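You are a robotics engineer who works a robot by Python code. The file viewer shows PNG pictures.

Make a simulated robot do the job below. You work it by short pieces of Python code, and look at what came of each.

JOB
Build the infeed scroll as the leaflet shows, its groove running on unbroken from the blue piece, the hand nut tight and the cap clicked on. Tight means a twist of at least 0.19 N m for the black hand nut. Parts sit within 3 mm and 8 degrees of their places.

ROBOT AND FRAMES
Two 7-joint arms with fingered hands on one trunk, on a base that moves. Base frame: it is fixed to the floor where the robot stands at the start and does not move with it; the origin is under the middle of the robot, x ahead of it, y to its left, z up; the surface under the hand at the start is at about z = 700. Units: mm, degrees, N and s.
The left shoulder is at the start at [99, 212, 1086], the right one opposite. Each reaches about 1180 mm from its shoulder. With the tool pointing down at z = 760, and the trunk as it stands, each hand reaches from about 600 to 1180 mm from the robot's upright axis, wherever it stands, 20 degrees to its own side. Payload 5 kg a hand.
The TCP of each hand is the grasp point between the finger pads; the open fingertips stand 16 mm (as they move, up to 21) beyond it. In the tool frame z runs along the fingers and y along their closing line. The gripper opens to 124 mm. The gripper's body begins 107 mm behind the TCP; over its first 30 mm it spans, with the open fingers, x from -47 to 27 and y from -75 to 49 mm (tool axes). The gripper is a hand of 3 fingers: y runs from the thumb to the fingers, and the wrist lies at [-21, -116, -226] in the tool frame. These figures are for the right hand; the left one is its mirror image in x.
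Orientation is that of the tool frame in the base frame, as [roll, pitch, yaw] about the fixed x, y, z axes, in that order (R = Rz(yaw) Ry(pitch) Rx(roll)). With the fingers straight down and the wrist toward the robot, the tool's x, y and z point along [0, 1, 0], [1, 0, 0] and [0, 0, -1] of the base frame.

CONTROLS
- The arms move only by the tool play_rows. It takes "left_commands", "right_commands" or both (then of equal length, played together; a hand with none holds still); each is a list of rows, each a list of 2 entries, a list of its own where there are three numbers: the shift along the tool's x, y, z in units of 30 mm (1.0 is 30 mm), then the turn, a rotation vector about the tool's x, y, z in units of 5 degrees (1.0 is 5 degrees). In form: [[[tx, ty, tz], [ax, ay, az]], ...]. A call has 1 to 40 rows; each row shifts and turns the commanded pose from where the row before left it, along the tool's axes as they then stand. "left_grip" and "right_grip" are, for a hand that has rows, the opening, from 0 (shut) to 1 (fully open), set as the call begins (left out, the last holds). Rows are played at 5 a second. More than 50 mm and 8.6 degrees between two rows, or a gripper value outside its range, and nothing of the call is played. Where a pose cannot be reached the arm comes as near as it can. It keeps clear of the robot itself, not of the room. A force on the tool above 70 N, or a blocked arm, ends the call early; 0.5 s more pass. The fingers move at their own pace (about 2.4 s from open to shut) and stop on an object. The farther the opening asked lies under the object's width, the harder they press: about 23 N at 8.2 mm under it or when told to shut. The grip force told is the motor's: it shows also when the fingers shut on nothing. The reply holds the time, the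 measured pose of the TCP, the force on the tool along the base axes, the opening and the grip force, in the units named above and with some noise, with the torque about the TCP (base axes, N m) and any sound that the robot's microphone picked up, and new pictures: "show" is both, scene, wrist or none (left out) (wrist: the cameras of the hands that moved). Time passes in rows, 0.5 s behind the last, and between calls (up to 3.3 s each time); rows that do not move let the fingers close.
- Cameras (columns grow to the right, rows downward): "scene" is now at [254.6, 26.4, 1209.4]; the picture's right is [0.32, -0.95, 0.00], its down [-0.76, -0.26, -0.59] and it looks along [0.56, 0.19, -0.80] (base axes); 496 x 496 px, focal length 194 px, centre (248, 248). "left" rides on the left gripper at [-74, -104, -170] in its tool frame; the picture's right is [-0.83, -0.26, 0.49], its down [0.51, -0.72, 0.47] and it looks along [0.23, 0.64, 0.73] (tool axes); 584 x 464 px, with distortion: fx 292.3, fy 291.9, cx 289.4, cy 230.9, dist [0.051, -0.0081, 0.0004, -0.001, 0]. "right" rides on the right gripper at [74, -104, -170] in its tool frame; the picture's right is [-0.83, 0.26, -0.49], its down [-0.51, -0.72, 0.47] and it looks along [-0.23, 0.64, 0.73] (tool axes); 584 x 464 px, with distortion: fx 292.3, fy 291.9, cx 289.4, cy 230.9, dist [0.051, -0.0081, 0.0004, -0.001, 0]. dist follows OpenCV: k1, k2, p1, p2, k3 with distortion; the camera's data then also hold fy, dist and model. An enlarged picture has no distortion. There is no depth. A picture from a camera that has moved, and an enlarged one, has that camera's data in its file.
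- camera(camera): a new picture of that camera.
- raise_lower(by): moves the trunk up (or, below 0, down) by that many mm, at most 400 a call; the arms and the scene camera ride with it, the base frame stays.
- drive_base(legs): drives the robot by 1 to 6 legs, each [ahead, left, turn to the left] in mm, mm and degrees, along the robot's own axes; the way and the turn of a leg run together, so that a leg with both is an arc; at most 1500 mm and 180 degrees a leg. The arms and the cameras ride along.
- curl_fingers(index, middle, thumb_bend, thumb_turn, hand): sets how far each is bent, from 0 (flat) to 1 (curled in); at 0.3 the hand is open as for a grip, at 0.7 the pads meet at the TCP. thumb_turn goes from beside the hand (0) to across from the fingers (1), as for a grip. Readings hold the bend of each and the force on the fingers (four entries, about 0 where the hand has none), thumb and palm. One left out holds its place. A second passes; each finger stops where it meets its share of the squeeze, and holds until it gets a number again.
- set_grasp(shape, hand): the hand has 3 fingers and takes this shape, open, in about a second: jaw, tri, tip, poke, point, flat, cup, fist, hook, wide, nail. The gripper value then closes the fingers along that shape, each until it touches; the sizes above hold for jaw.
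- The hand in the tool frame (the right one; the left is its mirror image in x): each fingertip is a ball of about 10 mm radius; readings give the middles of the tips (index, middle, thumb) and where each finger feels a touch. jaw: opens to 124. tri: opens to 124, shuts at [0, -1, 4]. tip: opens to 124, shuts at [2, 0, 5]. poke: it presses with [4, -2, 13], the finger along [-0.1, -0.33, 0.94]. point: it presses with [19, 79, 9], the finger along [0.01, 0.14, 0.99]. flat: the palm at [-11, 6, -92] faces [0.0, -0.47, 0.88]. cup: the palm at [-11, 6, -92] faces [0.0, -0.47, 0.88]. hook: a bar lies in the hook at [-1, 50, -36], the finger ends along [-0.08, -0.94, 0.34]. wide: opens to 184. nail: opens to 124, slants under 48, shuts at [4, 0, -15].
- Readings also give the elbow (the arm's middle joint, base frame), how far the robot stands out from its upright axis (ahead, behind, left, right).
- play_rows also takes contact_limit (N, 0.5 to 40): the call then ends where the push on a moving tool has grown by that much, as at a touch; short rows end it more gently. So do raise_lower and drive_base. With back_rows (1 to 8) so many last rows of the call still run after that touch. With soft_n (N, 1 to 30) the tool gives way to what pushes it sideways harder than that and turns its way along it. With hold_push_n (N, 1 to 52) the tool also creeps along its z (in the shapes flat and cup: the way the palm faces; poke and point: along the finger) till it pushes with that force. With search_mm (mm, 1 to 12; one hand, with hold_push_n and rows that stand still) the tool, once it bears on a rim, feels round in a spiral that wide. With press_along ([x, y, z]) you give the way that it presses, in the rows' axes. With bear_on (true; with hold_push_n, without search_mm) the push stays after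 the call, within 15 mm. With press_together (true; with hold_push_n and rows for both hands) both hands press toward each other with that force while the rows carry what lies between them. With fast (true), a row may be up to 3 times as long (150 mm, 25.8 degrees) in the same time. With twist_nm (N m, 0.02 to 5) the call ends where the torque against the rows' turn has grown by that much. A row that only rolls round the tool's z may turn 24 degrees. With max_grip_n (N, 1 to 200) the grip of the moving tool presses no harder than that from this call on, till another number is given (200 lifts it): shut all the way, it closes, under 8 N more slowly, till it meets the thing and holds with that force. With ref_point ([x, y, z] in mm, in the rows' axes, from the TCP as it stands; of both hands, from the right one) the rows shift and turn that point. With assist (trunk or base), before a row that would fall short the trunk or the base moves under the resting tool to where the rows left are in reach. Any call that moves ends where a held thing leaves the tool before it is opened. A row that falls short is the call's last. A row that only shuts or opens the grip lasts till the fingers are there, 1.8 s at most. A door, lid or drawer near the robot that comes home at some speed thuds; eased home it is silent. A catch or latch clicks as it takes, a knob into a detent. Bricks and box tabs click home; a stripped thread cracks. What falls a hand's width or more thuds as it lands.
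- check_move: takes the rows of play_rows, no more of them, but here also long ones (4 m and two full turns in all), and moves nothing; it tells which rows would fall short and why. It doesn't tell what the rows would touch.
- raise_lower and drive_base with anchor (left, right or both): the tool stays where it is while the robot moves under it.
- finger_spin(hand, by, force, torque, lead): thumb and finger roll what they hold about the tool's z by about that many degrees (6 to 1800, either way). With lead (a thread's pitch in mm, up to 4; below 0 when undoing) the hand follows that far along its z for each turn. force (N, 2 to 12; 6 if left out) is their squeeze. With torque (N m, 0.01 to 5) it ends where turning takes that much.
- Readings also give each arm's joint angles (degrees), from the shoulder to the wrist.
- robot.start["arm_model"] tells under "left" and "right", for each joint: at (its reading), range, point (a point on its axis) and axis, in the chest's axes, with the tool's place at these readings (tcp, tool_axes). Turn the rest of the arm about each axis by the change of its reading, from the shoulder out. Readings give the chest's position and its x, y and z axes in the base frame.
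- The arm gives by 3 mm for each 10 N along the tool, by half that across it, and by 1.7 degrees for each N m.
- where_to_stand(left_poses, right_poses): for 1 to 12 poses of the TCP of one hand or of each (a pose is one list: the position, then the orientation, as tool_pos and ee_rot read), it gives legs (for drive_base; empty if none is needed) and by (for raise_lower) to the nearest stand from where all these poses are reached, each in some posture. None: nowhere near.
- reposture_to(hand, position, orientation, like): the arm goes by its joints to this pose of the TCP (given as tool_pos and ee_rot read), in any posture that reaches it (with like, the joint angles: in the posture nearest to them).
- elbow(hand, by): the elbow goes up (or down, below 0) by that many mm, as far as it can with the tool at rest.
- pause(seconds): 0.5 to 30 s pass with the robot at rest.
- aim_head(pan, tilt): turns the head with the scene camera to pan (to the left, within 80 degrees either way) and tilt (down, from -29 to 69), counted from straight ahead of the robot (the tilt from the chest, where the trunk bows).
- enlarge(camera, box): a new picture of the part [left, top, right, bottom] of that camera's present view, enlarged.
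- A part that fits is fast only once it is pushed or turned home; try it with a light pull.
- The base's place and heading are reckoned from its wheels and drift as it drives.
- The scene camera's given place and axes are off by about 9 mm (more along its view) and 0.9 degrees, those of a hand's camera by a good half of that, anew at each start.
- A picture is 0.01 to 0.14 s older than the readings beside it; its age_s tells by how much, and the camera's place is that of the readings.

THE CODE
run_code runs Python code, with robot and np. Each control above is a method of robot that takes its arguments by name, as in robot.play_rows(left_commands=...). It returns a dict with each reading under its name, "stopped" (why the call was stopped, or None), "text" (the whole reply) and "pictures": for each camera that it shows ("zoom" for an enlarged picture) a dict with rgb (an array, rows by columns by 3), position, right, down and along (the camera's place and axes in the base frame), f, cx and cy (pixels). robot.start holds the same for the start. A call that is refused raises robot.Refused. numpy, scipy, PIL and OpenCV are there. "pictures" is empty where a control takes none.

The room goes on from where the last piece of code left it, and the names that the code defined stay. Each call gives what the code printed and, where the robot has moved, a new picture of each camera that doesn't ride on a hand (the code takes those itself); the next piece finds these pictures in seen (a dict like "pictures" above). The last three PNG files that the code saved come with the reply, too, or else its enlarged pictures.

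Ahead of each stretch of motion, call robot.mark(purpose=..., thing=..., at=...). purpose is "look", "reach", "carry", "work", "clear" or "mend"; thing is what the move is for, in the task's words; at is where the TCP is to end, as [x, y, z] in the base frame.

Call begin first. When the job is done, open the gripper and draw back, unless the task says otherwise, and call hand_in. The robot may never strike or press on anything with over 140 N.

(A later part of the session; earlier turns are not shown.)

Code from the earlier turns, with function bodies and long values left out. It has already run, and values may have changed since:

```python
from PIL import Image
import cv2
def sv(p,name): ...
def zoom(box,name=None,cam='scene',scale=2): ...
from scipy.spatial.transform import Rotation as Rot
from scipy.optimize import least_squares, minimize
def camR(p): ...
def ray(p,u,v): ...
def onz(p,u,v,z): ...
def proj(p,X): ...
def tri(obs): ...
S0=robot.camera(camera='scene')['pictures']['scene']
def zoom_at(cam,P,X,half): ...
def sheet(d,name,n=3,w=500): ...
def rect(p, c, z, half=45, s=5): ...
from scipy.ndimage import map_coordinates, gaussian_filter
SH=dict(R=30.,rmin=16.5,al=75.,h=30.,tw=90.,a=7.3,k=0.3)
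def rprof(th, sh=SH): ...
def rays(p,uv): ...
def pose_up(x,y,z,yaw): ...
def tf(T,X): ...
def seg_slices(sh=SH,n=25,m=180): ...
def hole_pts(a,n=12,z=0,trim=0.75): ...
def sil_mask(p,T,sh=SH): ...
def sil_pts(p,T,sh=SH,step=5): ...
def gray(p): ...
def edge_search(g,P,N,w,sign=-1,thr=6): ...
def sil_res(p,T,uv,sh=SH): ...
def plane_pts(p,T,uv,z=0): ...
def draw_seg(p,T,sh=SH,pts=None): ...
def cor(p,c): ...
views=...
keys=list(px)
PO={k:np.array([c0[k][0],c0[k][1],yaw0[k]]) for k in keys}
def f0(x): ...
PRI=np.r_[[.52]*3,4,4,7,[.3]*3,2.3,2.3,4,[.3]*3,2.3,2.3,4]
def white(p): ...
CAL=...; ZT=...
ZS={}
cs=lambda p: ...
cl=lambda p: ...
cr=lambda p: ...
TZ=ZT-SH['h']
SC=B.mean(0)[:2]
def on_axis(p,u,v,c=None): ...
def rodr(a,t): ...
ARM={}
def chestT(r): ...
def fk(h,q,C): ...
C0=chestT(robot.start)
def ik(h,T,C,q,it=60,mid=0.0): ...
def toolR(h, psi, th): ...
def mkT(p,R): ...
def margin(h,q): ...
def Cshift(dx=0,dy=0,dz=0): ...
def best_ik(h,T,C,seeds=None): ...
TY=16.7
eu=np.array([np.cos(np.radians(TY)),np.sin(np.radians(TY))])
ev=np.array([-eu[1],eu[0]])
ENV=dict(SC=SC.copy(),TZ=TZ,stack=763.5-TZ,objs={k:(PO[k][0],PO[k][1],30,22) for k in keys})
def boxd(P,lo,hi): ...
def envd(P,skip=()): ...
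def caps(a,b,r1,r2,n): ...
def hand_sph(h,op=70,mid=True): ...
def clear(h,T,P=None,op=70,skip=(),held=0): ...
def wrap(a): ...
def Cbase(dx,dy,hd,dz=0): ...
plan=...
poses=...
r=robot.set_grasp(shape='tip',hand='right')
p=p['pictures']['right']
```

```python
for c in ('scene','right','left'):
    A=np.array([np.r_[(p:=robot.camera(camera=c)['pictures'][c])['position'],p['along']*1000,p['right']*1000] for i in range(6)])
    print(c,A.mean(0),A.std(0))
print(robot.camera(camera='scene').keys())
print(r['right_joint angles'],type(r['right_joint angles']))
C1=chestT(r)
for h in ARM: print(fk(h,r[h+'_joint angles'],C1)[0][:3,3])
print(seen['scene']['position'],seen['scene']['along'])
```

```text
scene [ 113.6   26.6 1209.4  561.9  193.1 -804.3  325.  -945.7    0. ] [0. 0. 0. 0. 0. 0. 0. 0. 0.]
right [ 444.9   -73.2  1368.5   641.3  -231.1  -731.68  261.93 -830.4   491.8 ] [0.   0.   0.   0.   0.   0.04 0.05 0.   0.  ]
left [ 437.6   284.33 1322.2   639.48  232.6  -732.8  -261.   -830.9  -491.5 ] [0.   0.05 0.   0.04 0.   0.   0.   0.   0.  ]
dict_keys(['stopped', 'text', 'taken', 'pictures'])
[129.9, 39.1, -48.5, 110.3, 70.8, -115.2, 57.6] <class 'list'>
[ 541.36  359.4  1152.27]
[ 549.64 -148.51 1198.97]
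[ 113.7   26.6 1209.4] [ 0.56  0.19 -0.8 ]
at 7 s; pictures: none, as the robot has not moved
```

```python
SH['tw']=90.
def dT(x):
    T=np.eye(4);T[:3,:3]=Rot.from_rotvec(np.radians(x[3:6])).as_matrix();T[:3,3]=x[:3];return T
def fit_seg(ps,T,free=(0,1,2,5),ws=(14,6,3),thr=8,prior=None,maskf=None,chan=None):
    # ps: list of (corrected) pictures; the step is in the piece's own frame
    T=T.copy();free=list(free);T00=T.copy()
    for w in ws:
        obs=[]
        for p in ps:
            g=white(p) if chan is None else chan(p)
            P,N=sil_pts(p,T,SH,4)
            if len(P)<5: obs.append(np.zeros((0,2)));continue
            E,ok=edge_search(g,P,N,w,-1,thr)
            if maskf: ok&=maskf(p,E,N)
            obs.append(E[ok])
        sc=max(0.15,w*0.04)
        def f(x):
            d=np.zeros(6);d[free]=x;Tn=T@dT(d)
            r=np.concatenate([sil_res(p,Tn,E) for p,E in zip(ps,obs) if len(E)])/sc
            r=r/np.sqrt(1+r*r)**0.9
            if prior is not None:
                D=np.linalg.inv(T00)@Tn;r=np.r_[r,np.r_[D[:3,3],np.degrees(Rot.from_matrix(D[:3,:3]).as_rotvec())]/prior]
            return r
        s=least_squares(f,np.zeros(len(free)),max_nfev=25,diff_step=None,x_scale=1.0,method='lm' if prior is None else 'trf')
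        d=np.zeros(6);d[free]=s.x;T=T@dT(d)
    res=np.concatenate([sil_res(p,T,E) for p,E in zip(ps,obs) if len(E)])
    return T,dict(n=int((np.abs(res)<.25).sum()),tot=len(res),med=float(np.median(np.abs(res))),obs=obs)
def yawof(T): return np.degrees(np.arctan2(T[1,0],T[0,0]))
OBS=[]   # (cam, stand, shot id, raw camera dict, landmark, direction in camera axes, distance in model units)
def add_obs(cam,stand,sid,p,k,X,q,dist=True):
    v=camR(q).T@(X-q['position']);OBS.append((cam,stand,sid,{a:p[a] for a in('position','right','down','along')},k,v/np.linalg.norm(v),np.linalg.norm(v) if dist else None))
def add_px(cam,stand,sid,p,k,u,v):
    add_obs(cam,stand,sid,p,k,np.array(p['position'])+ray(p,u,v)*100,p,False)
for c,k,p in views:
    q=cor(p,CAL[c]);T,i=fit_seg([q],pose_up(PO[k][0],PO[k][1],ZT,PO[k][2]),ws=(4,3))
    if i['n']>80 and not(c=='scene' and k in 'BC'): add_obs(c,0,c+'0',p,k,tf(T,np.array([0,0,-SH['h']/2])),q)
    print(c,k,T[:3,3],round(yawof(T),1),i['n'],i['tot'])
def shot(cam): return robot.camera(camera=cam)['pictures'][cam]
def look_segs(cam,stand,sid,ks,name,fix=lambda q:q):
    P=shot(cam);out={};ims={}
    for k in ks:
        X=np.array([PO[k][0],PO[k][1],ZT-11]);q=fix(cor(P,CAL[cam]));u,v=proj(q,X)[0];H,W=P['rgb'].shape[:2]
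        rad=max(np.abs(proj(q,X+np.array([[40,0,0],[0,40,0],[-40,0,0],[0,-40,0],[0,0,25]]))-[u,v]).max(),16 if cam=='scene' else 30)
        if (X-q['position'])@q['along']<30 or not(rad*.6<u<W-rad*.6 and rad*.6<v<H-rad*.6): continue
        hw=rad*W/H;b=[u-hw,v-rad,u+hw,v+rad];dx=max(0,-b[0])-max(0,b[2]-W); dy=max(0,-b[1])-max(0,b[3]-H)
        p=zoom([int(round(x)) for x in (b[0]+dx,b[1]+dy,b[2]+dx,b[3]+dy)],cam=cam);q=fix(cor(p,CAL[cam]))
        try: T,i=fit_seg([q],pose_up(PO[k][0],PO[k][1],ZT,PO[k][2]),ws=(24,10,5,3))
        except Exception as e: print(k,'fail');continue
        out[k]=(cam,stand,sid,p,k,tf(T,np.array([0,0,-SH['h']/2])),q,T,i);ims[k]=draw_seg(q,T,SH)
        print(cam,k,T[:3,3]-[PO[k][0],PO[k][1],ZT],round(wrap(yawof(T)-PO[k][2]),1),i['n'],i['tot'])
    if ims: sheet(ims,name,4,400)
    return out
o1=look_segs('scene',1,'scene1',keys,'a.png');o2=look_segs('right',1,'right1',keys,'b.png');o3=look_segs('left',1,'left1',keys,'c.png')
```

```text
scene A [481.8  387.24 731.78] -27.0 192 192
scene B [611.17 402.98 732.59] -63.5 96 96
scene C [729.52 432.89 731.23] -153.7 83 90
scene D [606.2  297.67 731.86] 70.4 163 167
scene E [608.39 177.87 731.99] -34.5 182 183
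scene F [681.94 107.04 732.05] -79.4 166 167
scene G [705.3   -2.18 731.45] 136.0 133 140
scene H [ 840.7  -101.86  732.06] 26.9 148 153
scene I [ 733.77 -123.71  731.46] 137.0 146 156
scene J [579.72  61.55 732.2 ] 39.5 187 187
scene K [610.33 -65.16 730.74] 86.3 168 170
scene L [485.43  74.72 731.94] -78.1 207 207
left B [611.67 403.61 731.81] -63.0 166 166
left C [728.89 432.32 732.33] -153.7 126 126
left D [606.21 297.67 732.69] 70.7 169 169
left E [608.56 178.12 732.38] -34.3 180 181
left F [682.14 107.26 732.27] -79.3 148 148
right F [682.2  107.03 731.97] -79.5 133 133
right G [704.94  -2.23 731.81] 135.8 141 141
right H [ 840.8  -101.9   732.52] 27.2 111 111
right I [ 733.57 -123.69  731.36] 137.0 123 124
right K [609.66 -65.11 731.93] 87.2 169 169
scene A [-2.85  0.38  0.13] -0.3 191 191
scene B [-2.79  0.45  0.1 ] -0.6 163 166
scene C [-2.54  0.53 -0.15] -0.4 86 90
scene D [-2.4   0.64 -0.34] -1.1 127 128
scene E [-2.88  0.44  0.15] -0.5 181 181
scene F [-2.77  0.47  0.07] -0.3 163 164
scene G [-2.95  0.44  0.17] -0.7 129 134
scene H [-3.16  0.53  0.31] -0.4 150 154
scene I [-3.05  0.51  0.32] -0.5 130 134
scene J [-2.86  0.42  0.13] -0.5 181 182
scene K [-3.03  0.49  0.3 ] -0.5 158 159
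scene L [-2.85  0.45  0.19] -0.4 200 201
right F [-2.64  1.04  1.  ] -0.4 182 182
right G [-2.68  0.95  1.01] -0.2 147 147
right H [-3.15  1.18  1.61] -0.4 126 127
right I [-2.37  0.98  0.47] -0.1 128 131
right J [-2.67  0.92  0.99] -0.5 201 201
right K [-2.52  0.95  0.63] -0.2 173 173
left A [-3.51  1.15 -0.85] -0.1 213 213
left B [-3.58  1.49 -0.46] -0.4 175 175
left C [-3.5   1.92 -0.97] 0.5 135 136
left D [-3.53  1.45 -0.31] -0.2 172 172
left E [-3.3   1.64 -0.26] -0.3 199 199
left F [-3.28  1.93 -0.47] -0.2 198 198
left G [-2.5   1.61 -1.7 ] -0.2 194 197
left H [-2.03  1.78 -1.84] -0.8 164 168
at 24 s; pictures: a.png, b.png, c.png
```

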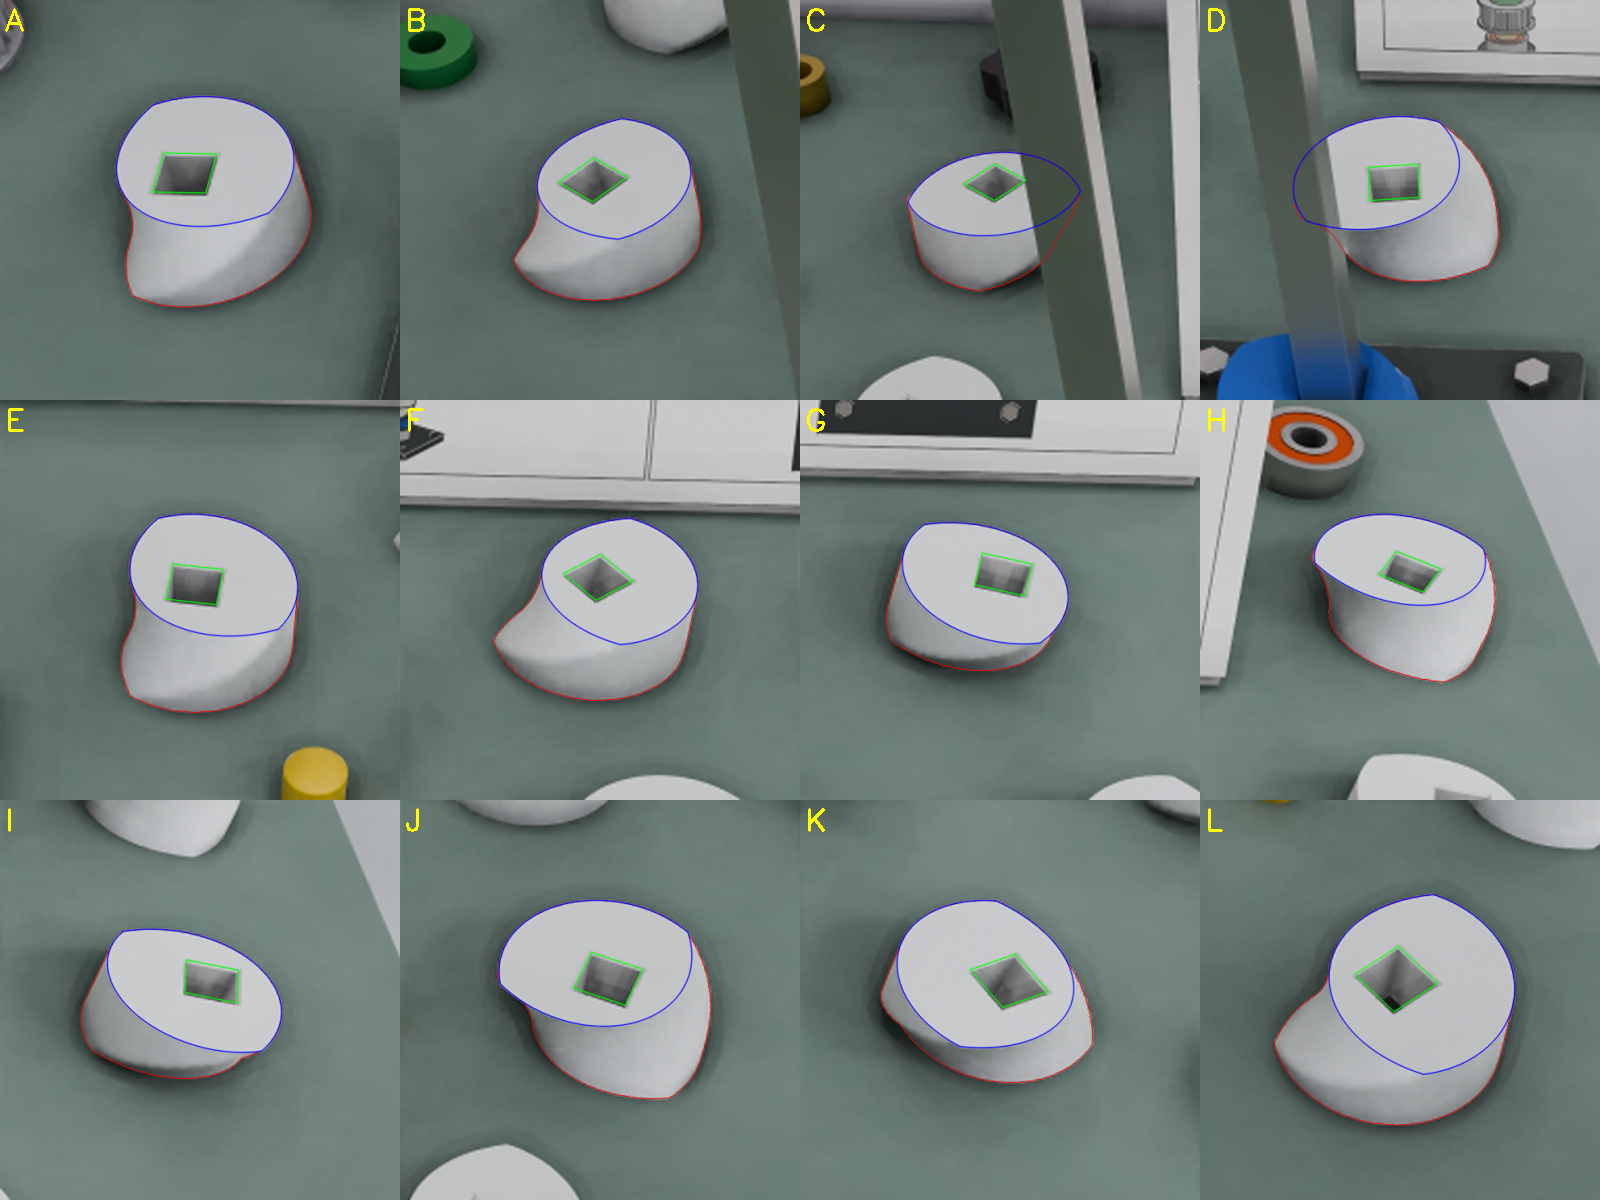

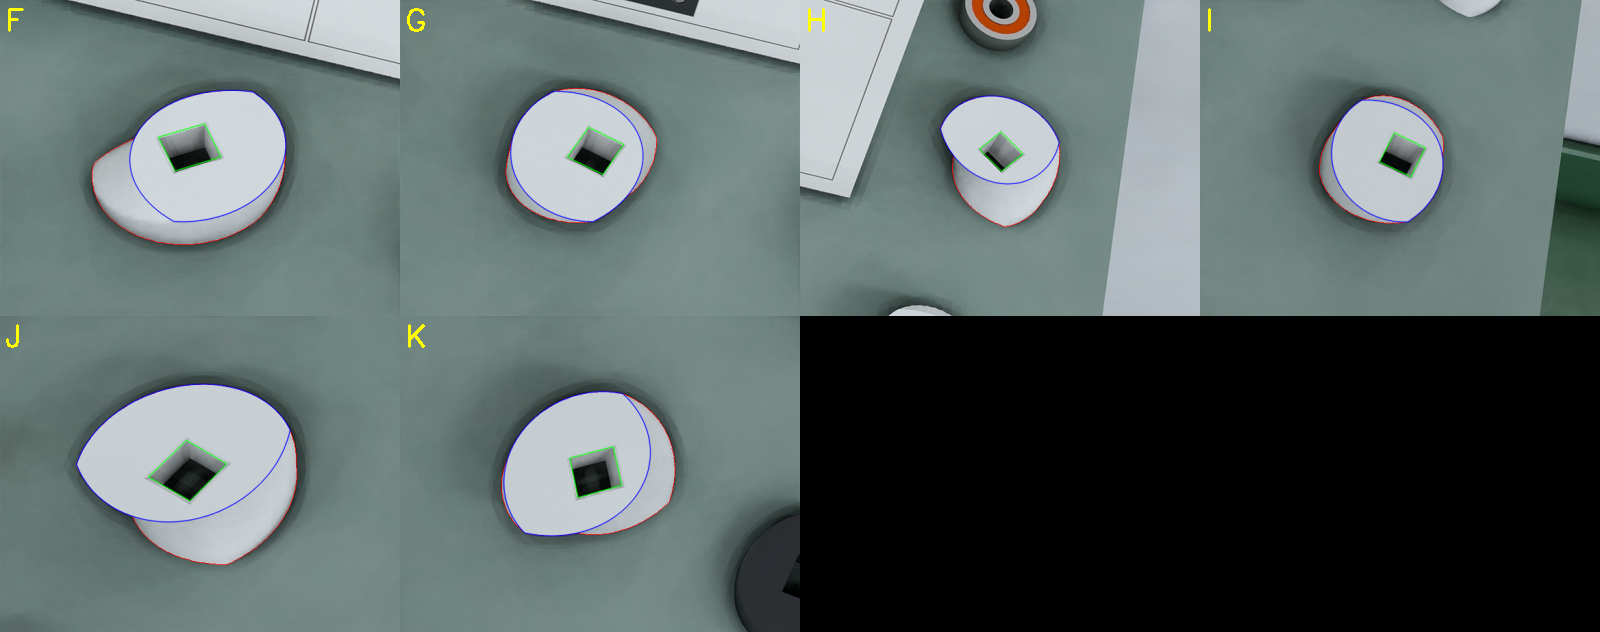

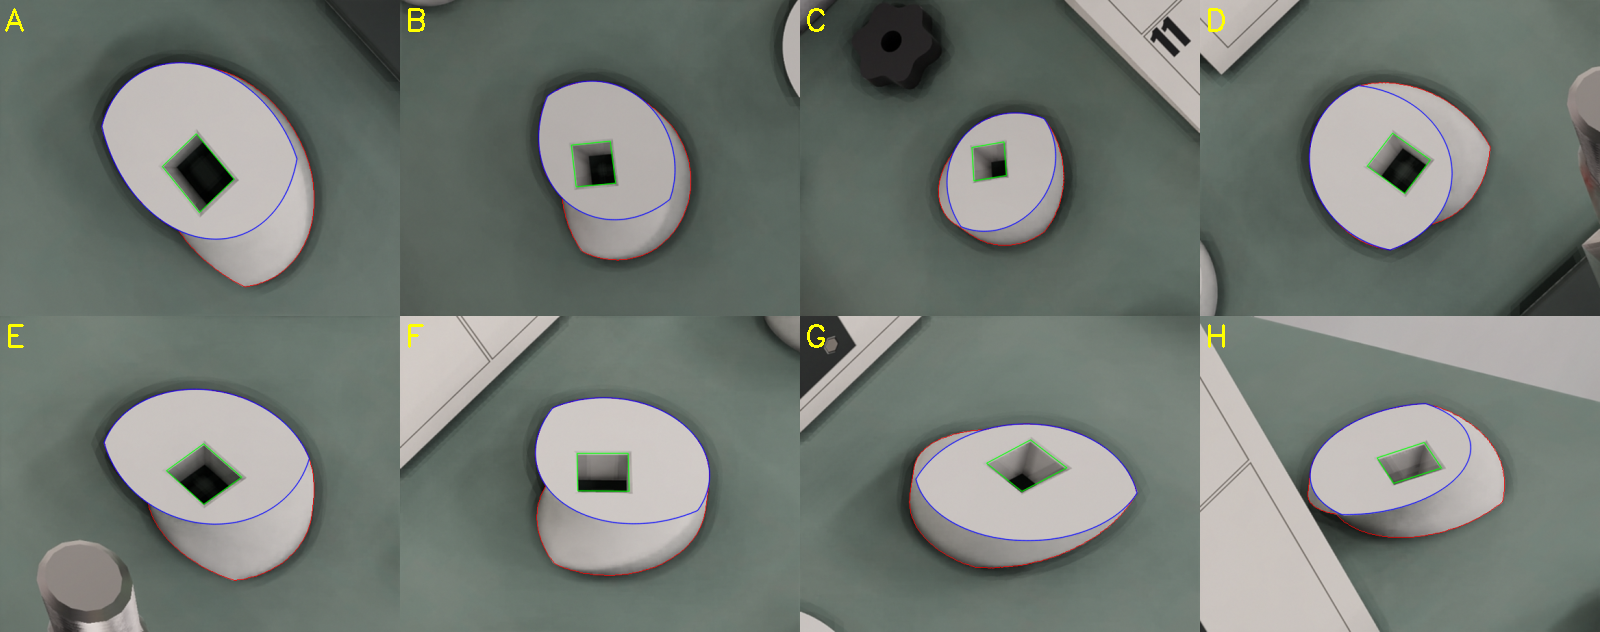

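```python
for o in (o1,o2,o3):
    for k,v in o.items():
        if v[8]['n']>110: add_obs(*v[:7])
Ps=shot('scene');Pl=shot('left')
tip=np.array([SC[0]-2.8,SC[1]+.4,1113.3])
Z1={'s':zoom_at('scene',cs(Ps),tip-[0,0,12],16),'l':zoom_at('left',cl(Pl),tip,30),'sq':zoom_at('scene',cs(Ps),tip-[0,0,86],16),'blue':zoom_at('scene',cs(Ps),tip-[0,0,360],18),'lsq':zoom_at('left',cl(Pl),tip-[0,0,86],30)}
sheet({k:Z1[k] for k in('s','sq','blue')},'a.png',3,496);sheet({k:Z1[k] for k in('l','lsq')},'b.png',2,584)
```

```text
at 26 s; pictures: a.png, b.png
```

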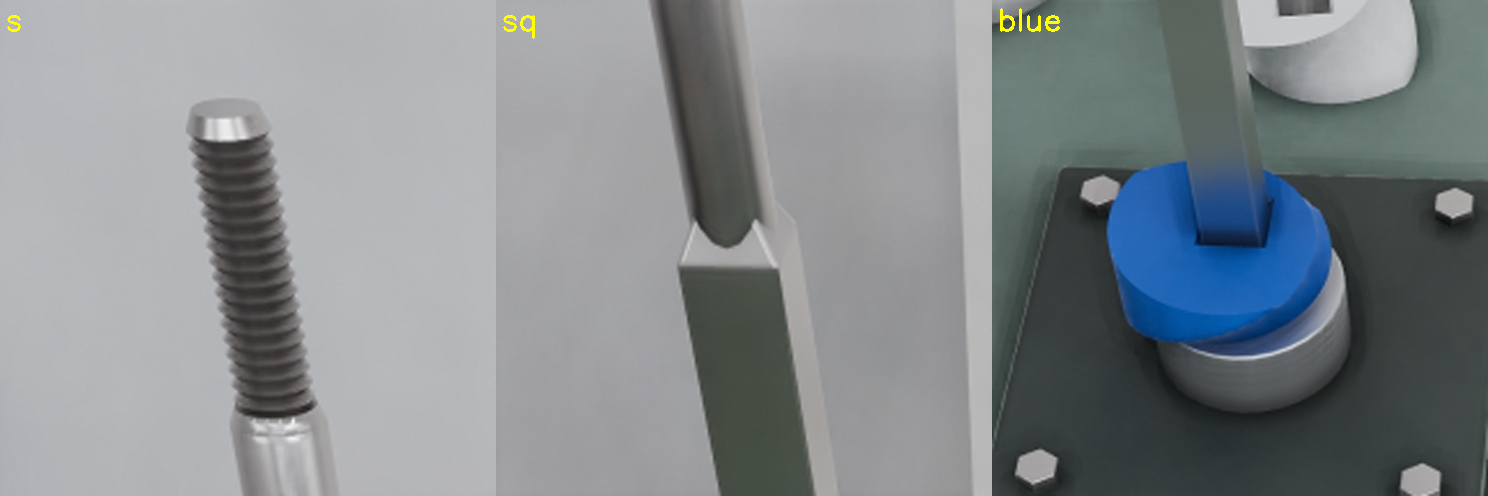

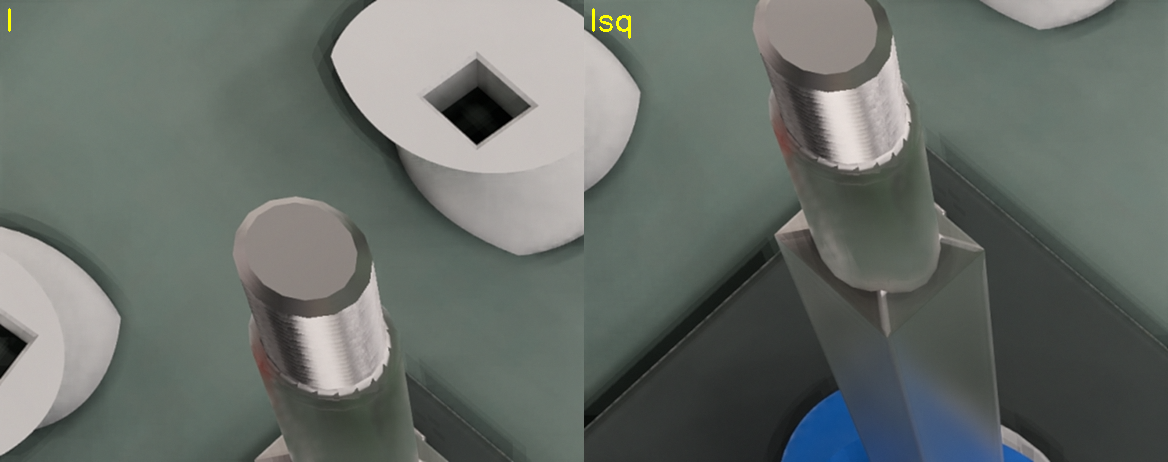

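```python
add_px('scene',1,'scene1',Z1['s'],'tip',226,108.5)
add_px('left',1,'left1',Z1['l'],'tip',301,251)
add_px('scene',0,'scene0',ZS['top'],'tip',180,92.5)
def bluech(p):
    if 'b' not in p:
        a=p['rgb'].astype(float);p['b']=gaussian_filter(a[...,2]-a[...,0],0.8)
    return p['b']
for st,p,off in ((0,ZS['blue'],0),(1,Z1['blue'],-2.8)):
    q=cs(p);T,i=fit_seg([q],pose_up(SC[0]+off,SC[1],763.5,151.7),chan=bluech,thr=6,ws=(8,4,3));print(T[:3,3],yawof(T),i['n'],i['tot'])
    add_obs('scene',st,'scene%d'%st,p,'blue',tf(T,np.array([0,0,-SH['h']/2])),q)
SH0=dict(SH); SCALE=1.0
LM={k:np.array([PO[k][0],PO[k][1],ZT-SH['h']/2]) for k in keys};LM['tip']=np.r_[SC,1113.3];LM['blue']=np.r_[SC,752.7]
NOISE={}
def ba(fix_scale=None,verbose=True):
    global CAL,LM,SCALE,NOISE
    sids=sorted({o[2] for o in OBS});cams=['scene','left','right'];nk=len(keys)
    def unpack(x):
        cal={c:x[6*i:6*i+6] for i,c in enumerate(cams)};b=x[18:21];s=x[21];z=x[22]
        lm={k:np.r_[x[23+2*i:25+2*i],z] for i,k in enumerate(keys)};j=23+2*nk
        lm['tip']=x[j:j+3];lm['blue']=np.r_[x[j:j+2],x[j+3]];j+=4
        return cal,b,s,lm,{sid:x[j+6*i:j+6*i+6] for i,sid in enumerate(sids)}
    raw={}
    for o in OBS: raw[o[2]]=(o[0],o[1],np.array(o[3]['position']),camR(o[3]))
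    def f(x):
        cal,b,s,lm,nz=unpack(x);r=[];pose={}
        for sid,(c,st,pos,Rm) in raw.items():
            cc=cal[c]+nz[sid];R2=Rm@Rot.from_rotvec(np.radians(cc[:3])).as_matrix();p2=pos+Rm@cc[3:]
            if st==0:
                Rb=rodr([0,0,1],np.radians(b[2]));R2=Rb@R2;p2=Rb@p2+[b[0],b[1],0]
            pose[sid]=(R2,p2)
        for c,st,sid,_,k,d,dist in OBS:
            R2,p2=pose[sid];v=R2.T@(lm[k]-p2);n=np.linalg.norm(v)
            r+=list((v-d*n)/0.15)+[0 if dist is None else (n-dist*s)/(0.3+dist*.002)]
        r=np.array(r);r=r/np.sqrt(1+(r/2)**2)**0.8
        pr=[x[:18]/PRI,b/[2,1.5,.15],[0 if fix_scale is None else (s-fix_scale)/1e-4]]
        for sid in sids: pr.append(nz[sid]/(np.r_[[.02]*3,[.15]*3] if sid.startswith('scene') else np.r_[[.09]*3,[.6]*3]))
        return np.r_[r,np.concatenate(pr)]
    x0=np.r_[CAL['scene'],CAL['left'],CAL['right'],0,0,0,SCALE,LM['A'][2],np.concatenate([LM[k][:2] for k in keys]),LM['tip'],LM['blue'][2],np.concatenate([NOISE.get(s,np.zeros(6)) for s in sids])]
    s=least_squares(f,x0,x_scale='jac',max_nfev=30);CAL,b,SCALE,LM,NOISE=unpack(s.x)
    sd=np.sqrt(np.diag(np.linalg.inv(s.jac.T@s.jac)))
    if verbose:
        print('cost',s.cost,'scale %.4f +- %.4f'%(SCALE,sd[21]),'R',SH0['R']*SCALE,'h',SH0['h']*SCALE,'table',LM['A'][2]-SH0['h']*SCALE/2,'+-',sd[22],'base',b)
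        for i,c in enumerate(cams): print(c,CAL[c],sd[6*i:6*i+6])
        print('tip',LM['tip'],sd[23+2*nk:26+2*nk],'blue',LM['blue'])
    return s
s=ba();s=ba(30/SH0['R'])
```

```text
[497.98 264.65 761.63] 150.47528762289267 121 142
[495.17 264.66 762.37] 151.3444088524432 119 126
cost 11.639184410739741 scale 1.0062 +- 0.0072 R 29.627974091988456 h 21.800376405330564 table 705.9621685274208 +- 5.094054539135634 base [-2.01  0.5   0.01]
scene [-0.44  0.2  -0.4  -4.59  0.31 -5.27] [0.06 0.11 0.15 1.95 2.69 2.55]
left [-0.16 -0.19  0.08 -0.22 -1.24  3.73] [0.12 0.12 0.14 1.97 1.73 2.73]
right [-0.15  0.28 -0.37  0.62  1.29 -0.49] [0.17 0.15 0.16 1.96 1.83 2.61]
tip [ 494.79  264.67 1111.24] [2.4  2.03 2.83] blue [494.79 264.67 748.05]
cost 13.184676119781471 scale 1.0188 +- 0.0001 R 29.99992799785714 h 22.074061508746485 table 697.7117956570836 +- 2.189005332155461 base [-0.33  0.5   0.01]
scene [-0.45  0.21 -0.4  -4.64  3.95 -5.62] [0.06 0.11 0.14 1.95 1.73 2.54]
left [-0.15 -0.2   0.08 -1.82 -0.7   5.23] [0.12 0.12 0.14 1.74 1.7  2.59]
right [-0.17  0.33 -0.4   2.2   1.33  0.51] [0.16 0.14 0.16 1.74 1.83 2.55]
tip [ 496.5   266.5  1108.09] [2.19 1.74 2.19] blue [496.5  266.5  740.48]
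at 26 s; pictures: none, as the robot has not moved
```

```python
from scipy.interpolate import CubicSpline
from scipy.spatial.transform import RotationSpline, Slerp
YAW={k:PO[k][2]-0.35 for k in keys}
REL={k:np.array(v[:2])-SC for k,v in ENV['objs'].items() if k not in keys}; GONE=set(); NST=0
def apply_ba():
    global SC,TZ,ZT,TIPZ,BLUEZ,CURS
    CURS=SCALE
    for k in ('R','rmin','h','a'): SH[k]=SH0[k]*SCALE
    SC=LM['tip'][:2].copy();TIPZ=LM['tip'][2];ZT=LM['A'][2]+SH['h']/2;TZ=ZT-SH['h'];BLUEZ=LM['blue'][2]+SH['h']/2
    for k in keys:
        PO[k]=np.r_[LM[k][:2],YAW[k]];ENV['objs'][k]=(*LM[k][:2],30,22)
    for k in REL: ENV['objs'][k]=(*(SC+REL[k]*SCALE),*ENV['objs'][k][2:])
    ENV['SC']=SC;ENV['TZ']=TZ;ENV['stack']=BLUEZ-TZ+22*NST
def add_obs(cam,stand,sid,p,k,X,q,dist=True):
    v=camR(q).T@(X-q['position']);OBS.append((cam,stand,sid,{a:p[a] for a in('position','right','down','along')},k,v/np.linalg.norm(v),np.linalg.norm(v)/CURS if dist else None))
s=ba(1.017,False);apply_ba();print(SC,TIPZ,TZ,BLUEZ,PO['L'])
def hand_sph(h,op=70,mid=True):
    y=op/2+10
    S=[caps([0,y,9],[5,y+20,-35],10,11,4),caps([5,y+20,-35],[12,45,-88],11,14,4),
       caps([0,-y,9],[3,-y-12,-45],10,15,4),caps([3,-y-12,-45],[3,-50,-105],15,24,4),
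       caps([-20,45,-88],[-17,42,-45],14,12,3),caps([-17,42,-45],[-15,18,-38],12,10,3),caps([-15,18,-38],[-14,-3,-51],10,10,2),
       caps([0,25,-108],[0,-60,-150],27,30,5),caps([-22,25,-108],[-22,-60,-150],25,30,5),
       caps([-21,-70,-165],[-21,-116,-226],42,52,3),caps([74,-104,-170],[20,-95,-185],28,28,3)]
    S=np.vstack(S)
    if h=='left': S[:,0]*=-1
    return S
def readT(r,h): return mkT(r[h+'_tool_pos'],Rot.from_euler('xyz',r[h+'_ee_rot'],degrees=True).as_matrix())
LAST=r
CMD={'right':mkT([549.5,-147.8,1198.5],toolR('right',0,0)),'left':mkT([542.,359.,1152.2],toolR('left',0,0))}
def path(T0,ways,v=40.,w=7.,ease=True,n=None):
    # smooth path through the waypoints; returns the poses after each row
    Ts=[T0]+list(ways);P=np.array([T[:3,3] for T in Ts]);Rs=Rot.from_matrix([T[:3,:3] for T in Ts])
    d=np.maximum(np.linalg.norm(np.diff(P,axis=0),axis=1)/v,np.degrees((Rs[:-1].inv()*Rs[1:]).magnitude())/w)+1e-3
    k=np.r_[0,np.cumsum(d)];m=400;t=np.linspace(0,k[-1],m)
    Pp=np.c_[[np.interp(t,k,P[:,i]) for i in range(3)]].T;Q=Slerp(k,Rs)(t).as_quat()
    for i in range(1,m):
        if Q[i]@Q[i-1]<0: Q[i]*=-1
    if len(Ts)>2:   # round the corners
        hw=int(min(d.min()*0.6,1.5)/k[-1]*m)
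        if hw>0:
            ker=np.hanning(2*hw+3)[1:-1];ker/=ker.sum()
            sm=lambda A:np.array([np.convolve(np.r_[2*a[0]-a[hw:0:-1],a,2*a[-1]-a[-2:-hw-2:-1]],ker,'valid') for a in A.T]).T
            Pp=sm(Pp);Q=sm(Q)
    Rr=Rot.from_quat(Q)
    c=np.r_[0,np.cumsum(np.maximum(np.linalg.norm(np.diff(Pp,axis=0),axis=1)/v,np.degrees((Rr[:-1].inv()*Rr[1:]).magnitude())/w)+1e-9)]
    L=c[-1]
    if ease and L>1.2:
        N=n or int(np.ceil(L+1.7));pr=np.ones(N);pr[0]=.5;pr[-1]=.25
        if N>3: pr[-2]=.6
    else: N=n or max(1,int(np.ceil(L)));pr=np.ones(N)
    s=np.cumsum(pr)/pr.sum()*L;ti=np.interp(s,c,t);ti[-1]=t[-1]
    Ri=Slerp(t,Rr)(ti).as_matrix()
    out=[mkT([np.interp(x,t,Pp[:,i]) for i in range(3)],Rm) for x,Rm in zip(ti,Ri)];out[-1]=Ts[-1].copy()
    return out
def rows(T0,Ts):
    out=[]
    for T in Ts:
        D=np.linalg.inv(T0)@T;out.append([list(map(float,D[:3,3]/30)),list(map(float,np.degrees(Rot.from_matrix(D[:3,:3]).as_rotvec())/5))]);T0=T
    return out
def sim(h,Ts,op=70,skip=(),held=0,q=None,show=True,every=False):
    q=np.array(LAST[h+'_joint angles'] if q is None else q,float);C=chestT(LAST);worst={};mm=999
    for i,T in enumerate(Ts):
        q,e,P=ik(h,T,C,q,12,0.05);mm=min(mm,margin(h,q).min()-1000*max(0,e-.01))
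        cl_=clear(h,T,P,op,tuple(skip)+tuple(GONE),held)
        if every: print(i,T[:3,3].round(),np.round(q).astype(int),cl_)
        for d,k,l in cl_:
            if d<worst.get((k,l),(999,))[0]: worst[(k,l)]=(d,i)
    if show: print(h,len(Ts),'rows; margin',round(mm),'q',np.round(q).astype(int),sorted((v[0],k,v[1]) for k,v in worst.items())[:5])
    return q
def brief(r,hs):
    print('t',r['time_s'],'stopped:',r['stopped'])
    for h in hs:
        M=readT(r,h);D=Rot.from_matrix(M[:3,:3]@CMD[h][:3,:3].T).as_rotvec()
        print(h,'pos',r[h+'_tool_pos'],'err',M[:3,3]-CMD[h][:3,3],np.degrees(D),'F',r[h+'_force'],'M',r[h+'_torque'],'open',r[h+'_opening'],'grip',r[h+'_grip_force'])
        print('   tips',r[h+'_fingertips'],'ff',r[h+'_finger forces'],'q',r[h+'_joint angles'],'el',r[h+'_elbow'])
    std=('time_s','left_','right_','trunk travel','robot x','stands out','chest ','head pan')
    for l in r['text'].split('\n'):
        if not l.startswith(std): print('  >>',l)
def play(grips={},quiet=False,kw={},**TT):
    global LAST
    n=max(len(v) for v in TT.values());a=dict(kw)
    for h,Ts in TT.items():
        Ts=list(Ts)+[Ts[-1]]*(n-len(Ts));a[h+'_commands']=rows(CMD[h],Ts)
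        if h in grips: a[h+'_grip']=float(grips[h])
    r=robot.play_rows(**a);LAST=r
    for h,Ts in TT.items(): CMD[h]=Ts[-1].copy()
    if not quiet: brief(r,TT.keys())
    return r
def chk(**TT):
    t=robot.check_move(**{h+'_commands':rows(CMD[h],Ts) for h,Ts in TT.items()})['text'];print(t[:600]);return t
def up(T,dz,dx=0,dy=0):
    T=T.copy();T[:3,3]+=[dx,dy,dz];return T
GH=13.;PC=np.array([0,0,10.])
def grasp_T(k,h,typ,th,pc=None):
    lob=PO[k][2]-90*(22-GH)/22;Rm=toolR(h,lob+(180 if typ=='L' else 0),th)
    c=np.r_[PO[k][:2]+6.5*np.array([np.cos(np.radians(lob)),np.sin(np.radians(lob))]),TZ+GH]
    return mkT(c-Rm@(PC if pc is None else pc),Rm)
G=grasp_T('L','right','L',35);print(G)
Ts=path(CMD['right'],[up(G,70)]);sim('right',Ts+path(Ts[-1],[G]),skip=('L',),every=True);chk(right=Ts+path(Ts[-1],[G]))
```

```text
[496.26 266.24] 1108.5390493230825 698.8857926355197 752.5752231802663 [484.34  73.9  -78.06]
[[ -0.74   0.42  -0.52 486.81]
 [  0.34   0.91   0.24  65.59]
 [  0.57   0.    -0.82 720.08]
 [  0.     0.     0.     1.  ]]
0 [ 547. -139. 1182.] [ 131   41  -52  112   74 -110   58] [(99, 'table', 'tip'), (389, 'shaft', 'hand')]
1 [ 542. -122. 1149.] [ 129   43  -54  114   77 -104   57] [(99, 'table', 'tip'), (373, 'shaft', 'tip')]
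2 [ 537. -105. 1116.] [126  45 -55 115  80 -98  56] [(99, 'table', 'tip'), (349, 'shaft', 'tip')]
3 [ 532.  -87. 1083.] [123  45 -56 116  81 -92  53] [(99, 'table', 'tip'), (327, 'shaft', 'hand')]
4 [ 527.  -70. 1050.] [120  46 -57 117  83 -87  50] [(99, 'table', 'tip'), (304, 'shaft', 'hand')]
5 [ 522.  -53. 1017.] [116  46 -58 117  84 -82  46] [(99, 'table', 'tip'), (275, 'K', 'tip')]
6 [517. -35. 984.] [113  45 -59 117  86 -78  41] [(99, 'table', 'tip'), (244, 'J', 'tip')]
7 [511. -18. 950.] [109  44 -59 116  87 -74  36] [(99, 'table', 'tip'), (210, 'J', 'tip')]
8 [506.  -1. 917.] [106  43 -60 114  90 -71  30] [(99, 'table', 'tip'), (176, 'J', 'tip')]
9 [501.  16. 884.] [103  41 -61 112  92 -69  23] [(99, 'table', 'tip'), (145, 'J', 'tip')]
10 [496.  34. 851.] [ 99  39 -61 109  95 -67  16] [(99, 'table', 'tip'), (115, 'J', 'tip')]
11 [491.  51. 818.] [ 96  37 -62 105  98 -67   9] [(91, 'J', 'tip'), (97, 'cap', 'tip')]
12 [488.  61. 798.] [ 95  35 -62 103 100 -67   4] [(81, 'J', 'tip'), (81, 'cap', 'tip')]
13 [487.  66. 790.] [ 94  34 -62 102 100 -67   2] [(74, 'cap', 'tip'), (78, 'J', 'tip')]
14 [487.  66. 775.] [ 93  34 -62 101 100 -67   1] [(63, 'cap', 'tip'), (68, 'J', 'tip')]
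15 [487.  66. 745.] [ 91  34 -63 100  99 -66  -1] [(42, 'J', 'hand'), (42, 'table', 'hand')]
16 [487.  66. 728.] [ 90  34 -63  99  98 -65  -2] [(24, 'table', 'hand'), (26, 'J', 'hand')]
17 [487.  66. 720.] [ 89  33 -63  99  98 -65  -3] [(16, 'table', 'hand'), (20, 'J', 'hand')]
right 18 rows; margin 5 q [ 89  33 -63  99  98 -65  -3] [(16, ('table', 'hand'), 17), (20, ('J', 'hand'), 17), (63, ('cap', 'tip'), 14), (68, ('J', 'tip'), 14), (99, ('table', 'tip'), 0)]
every row is in reach
right fingertips at the last pose, as now bent (base frame): [[515.0, 131.0, 718.0], [523.0, 44.0, 760.0], [456.0, 1.0, 719.0]]
at 28 s; pictures: scene
```

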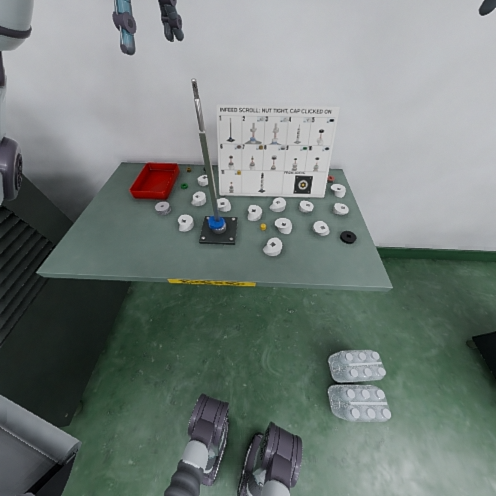

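```python
robot.mark(purpose='reach',thing='scroll segment 1',at=list(map(float,G[:3,3])))
Ts=path(CMD['right'],[up(G,55)])
r=play(right=Ts,grips={'right':0.55})
Pr=shot('right');Image.fromarray(Pr['rgb']).resize((1168,928),Image.LANCZOS).save('a.png')
Ps=shot('scene');print(Ps['position'],Ps['along'],r['chest position'],r['trunk travel left (down, up)'])
p=zoom_at('scene',cs(Ps),CMD['right'][:3,3]+[20,-40,50],60);Image.fromarray(p['rgb']).resize((992,992),Image.LANCZOS).save('b.png')
o=look_segs('right',1,'right2',keys,'c.png')
```

```text
t 31.7 stopped: None
right pos [485.8, 67.3, 775.9] err [-1.01  1.71  0.82] [-0.3   0.14  0.01] F [-0.1, 0.7, 1.0] M [-0.04, 0.0, -0.01] open 67.8 grip 0.1
   tips [[0.6, 43.6, 5.3], [-12.3, -5.0, -56.5], [-0.3, -44.5, 4.2]] ff [0.1, 0.1, 0.1, 0.0, 0.0, 0.0] q [90.4, 32.8, -58.9, 101.4, 97.4, -69.4, 1.8] el [310.6, -444.3, 858.0]
  >> right joints allow a turn about the tool's z of: [200.0, -160.0]
[ 113.5   26.6 1210.1] [ 0.56  0.19 -0.8 ] [-58.9, 0.2, 1098.1] [-275.0, 289.0]
right A [ -1.07 -28.47  18.5 ] -5.6 51 77
right B [-3.09  1.66  2.76] -0.1 180 185
right C [-3.02  1.64  3.14] 0.4 118 123
right D [-3.44  0.6   3.27] 0.5 99 101
E fail
code8:36: RuntimeWarning: invalid value encountered in cast
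  cv2.fillPoly(m,[np.round(proj(p,tf(T,s))*16).astype(np.int32)],255,shift=4)
F fail
right J [-2.7   2.02  0.77] -0.8 94 96
right L [-3.1   0.82  3.4 ] -0.7 80 82
at 32 s; pictures: scene, a.png, b.png, c.png
```

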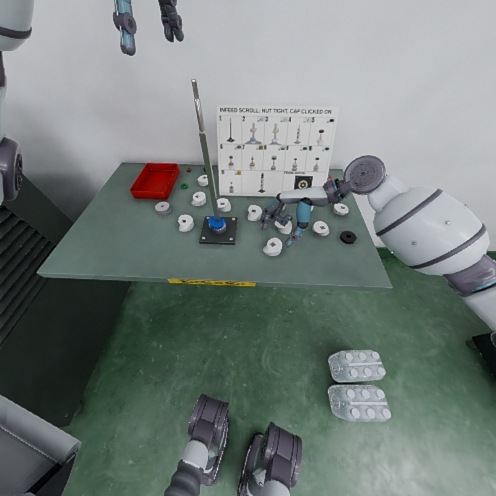

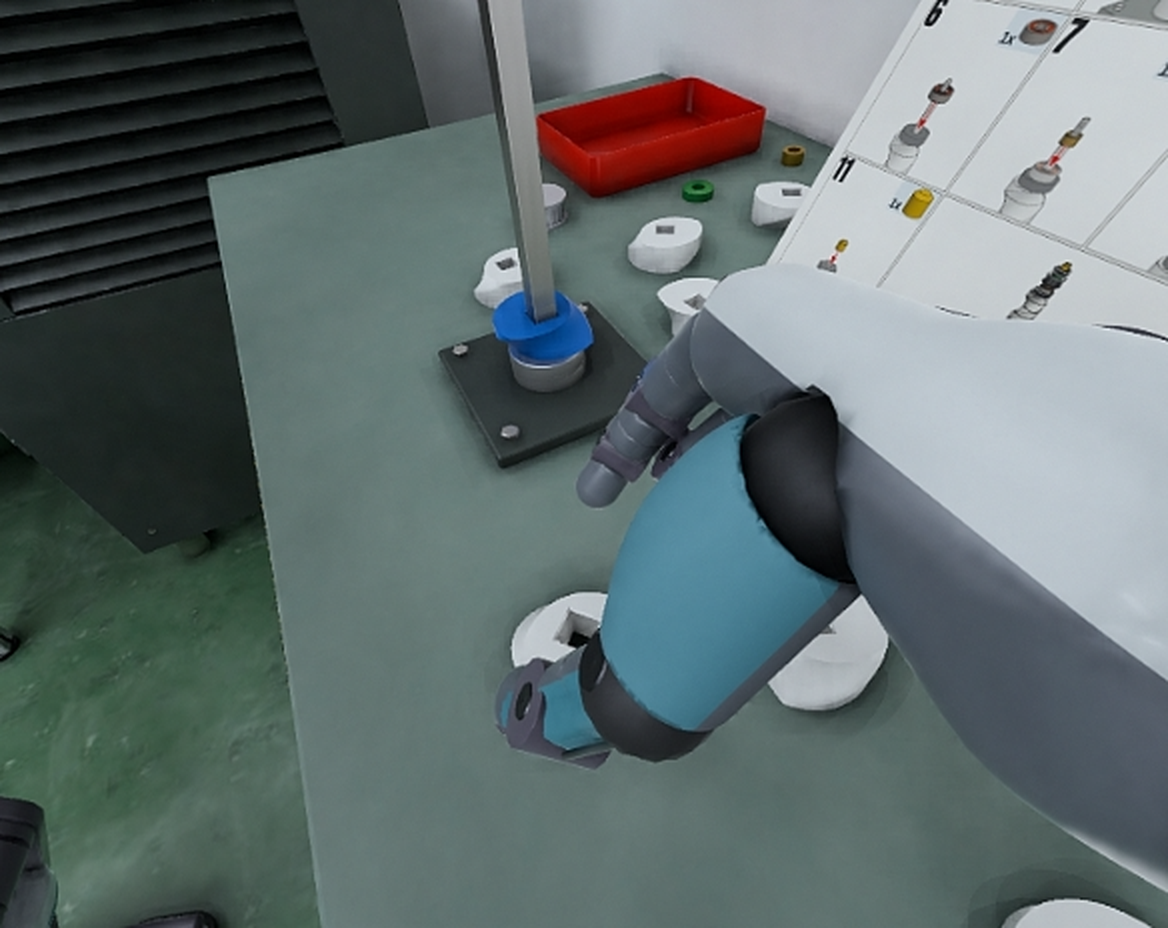

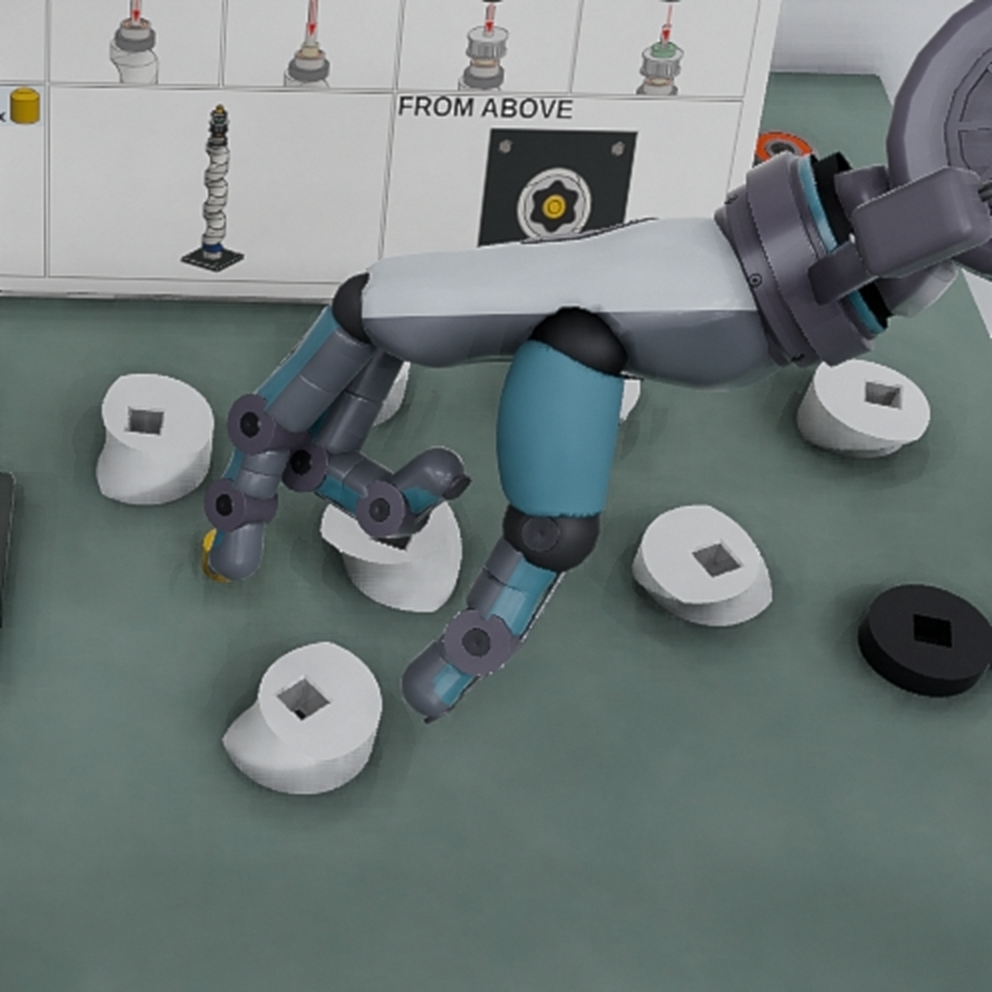

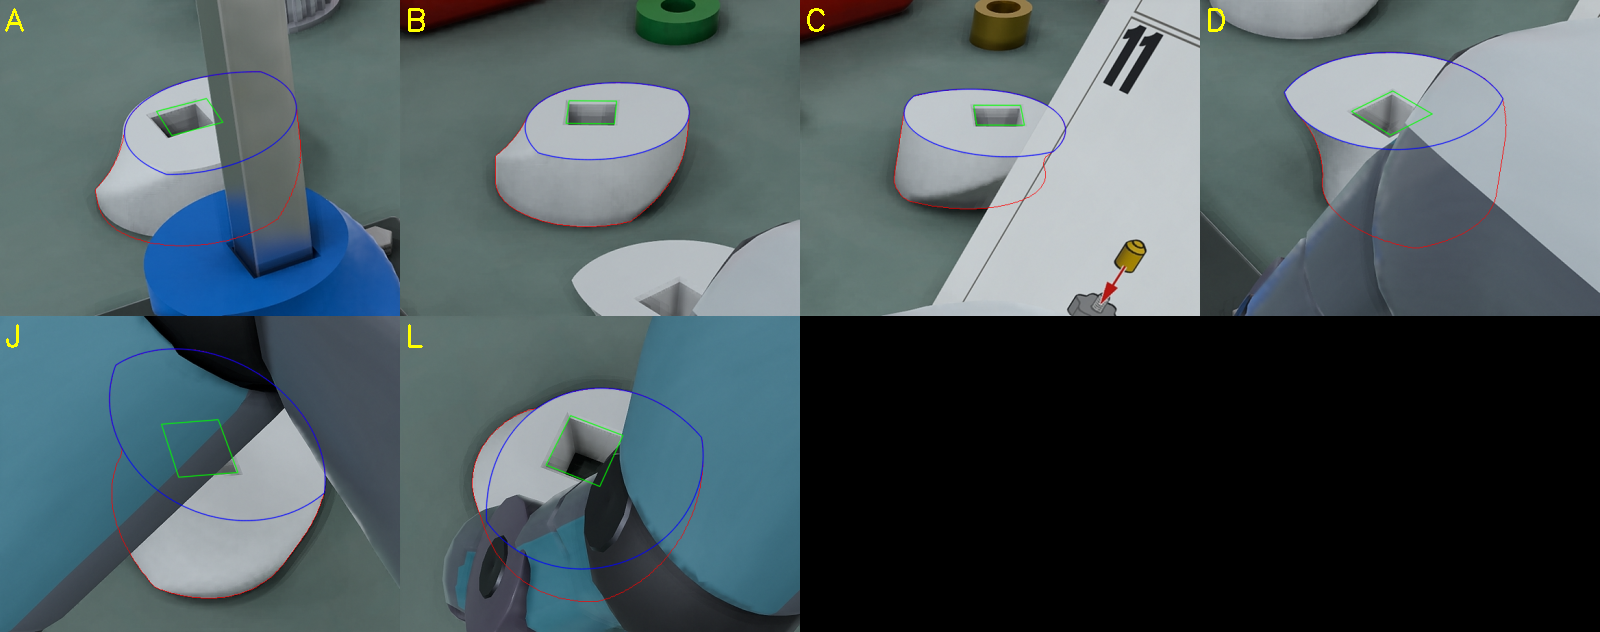

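```python
for k in 'BCDJL': add_obs(*o[k][:7])
def look_blue(cam,sid,P,add=True):
    X=LM['blue'];q=cor(P,CAL[cam]);d=(X-q['position'])@q['along']
    p=zoom_at(cam,q,X,max(16 if cam=='scene' else 30,46*P['f']/d));q=cor(p,CAL[cam])
    T,i=fit_seg([q],pose_up(SC[0],SC[1],BLUEZ,151.4),chan=bluech,thr=6,ws=(24,10,5,3));print('blue',T[:3,3]-[SC[0],SC[1],BLUEZ],yawof(T),i['n'],i['tot'])
    if add: add_obs(cam,1,sid,p,'blue',tf(T,np.array([0,0,-SH['h']/2])),q)
    return draw_seg(q,T,SH)
imb=look_blue('right','right2',Pr)
s=ba();s=ba(1.017);print(NOISE['right2'])
apply_ba()
def ballpic(cam,P,X,cal):
    q=cor(P,cal);d=(X-q['position'])@q['along'];p=zoom_at(cam,q,X,max(12,22*P['f']/d));q=cor(p,cal);im=p['rgb'].copy()
    v=X-q['position'];v/=np.linalg.norm(v);a=np.cross(v,[0,0,1]);a/=np.linalg.norm(a);b=np.cross(v,a);t=np.linspace(0,2*np.pi,60)[:,None]
    cv2.polylines(im,[np.round(proj(q,X+10*(a*np.cos(t)+b*np.sin(t)))*16).astype(np.int32)],True,(255,0,0),1,cv2.LINE_AA,4)
    return p,im
tips=np.array(r['right_fingertips']);Tm=readT(r,'right')
d={'blue':imb}
for n,i in (('idx',0),('thumb',2)):
    d['s'+n]=ballpic('scene',Ps,tf(Tm,tips[i]),CAL['scene'])[1]
d['ridx']=ballpic('right',Pr,tf(Tm,tips[0]),CAL['right'])[1]
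sheet(d,'a.png',2,584)
print(Pr['position'],tf(Tm,np.array([74,-104,-170.])),fk('right',r['right_joint angles'],chestT(r))[0][:3,3])
```

```text
blue [-3.39  1.91  2.21] 151.90857519027327 155 161
cost 16.592160974617823 scale 1.0129 +- 0.0032 R 29.82505859364357 h 21.94539193377671 table 702.9577986731375 +- 2.319228414426112 base [-1.14  0.34  0.02]
scene [-0.46  0.25 -0.35 -4.51  2.91 -7.76] [0.05 0.09 0.12 1.09 1.68 1.19]
left [-0.11 -0.19  0.13 -0.15 -0.95  2.1 ] [0.1  0.1  0.12 1.48 1.38 1.31]
right [-0.29  0.31 -0.36  2.95  1.44 -1.58] [0.08 0.12 0.13 1.19 1.66 1.22]
tip [ 493.87  264.29 1111.02] [1.4  1.06 1.62] blue [493.87 264.29 745.67]
cost 17.42499687164166 scale 1.0170 +- 0.0001 R 29.946940004969875 h 22.035072741363376 table 700.6550569007173 +- 1.554974924592382 base [-0.58  0.23  0.01]
scene [-0.46  0.28 -0.3  -4.7   3.74 -8.07] [0.05 0.09 0.11 1.08 1.56 1.16]
left [-0.08 -0.17  0.17 -0.9  -1.23  2.52] [0.1  0.1  0.12 1.37 1.36 1.27]
right [-0.27  0.34 -0.29  3.82  2.28 -1.44] [0.08 0.12 0.12 0.96 1.52 1.22]
tip [ 494.79  264.78 1110.39] [1.21 1.   1.54] blue [494.79 264.78 743.63]
[-0.05  0.02  0.04  0.13  0.13  0.15]
[475.4 -40.4 957.3] [475.97 -41.63 958.19] [486.03  66.15 774.59]
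at 32 s; pictures: a.png
```

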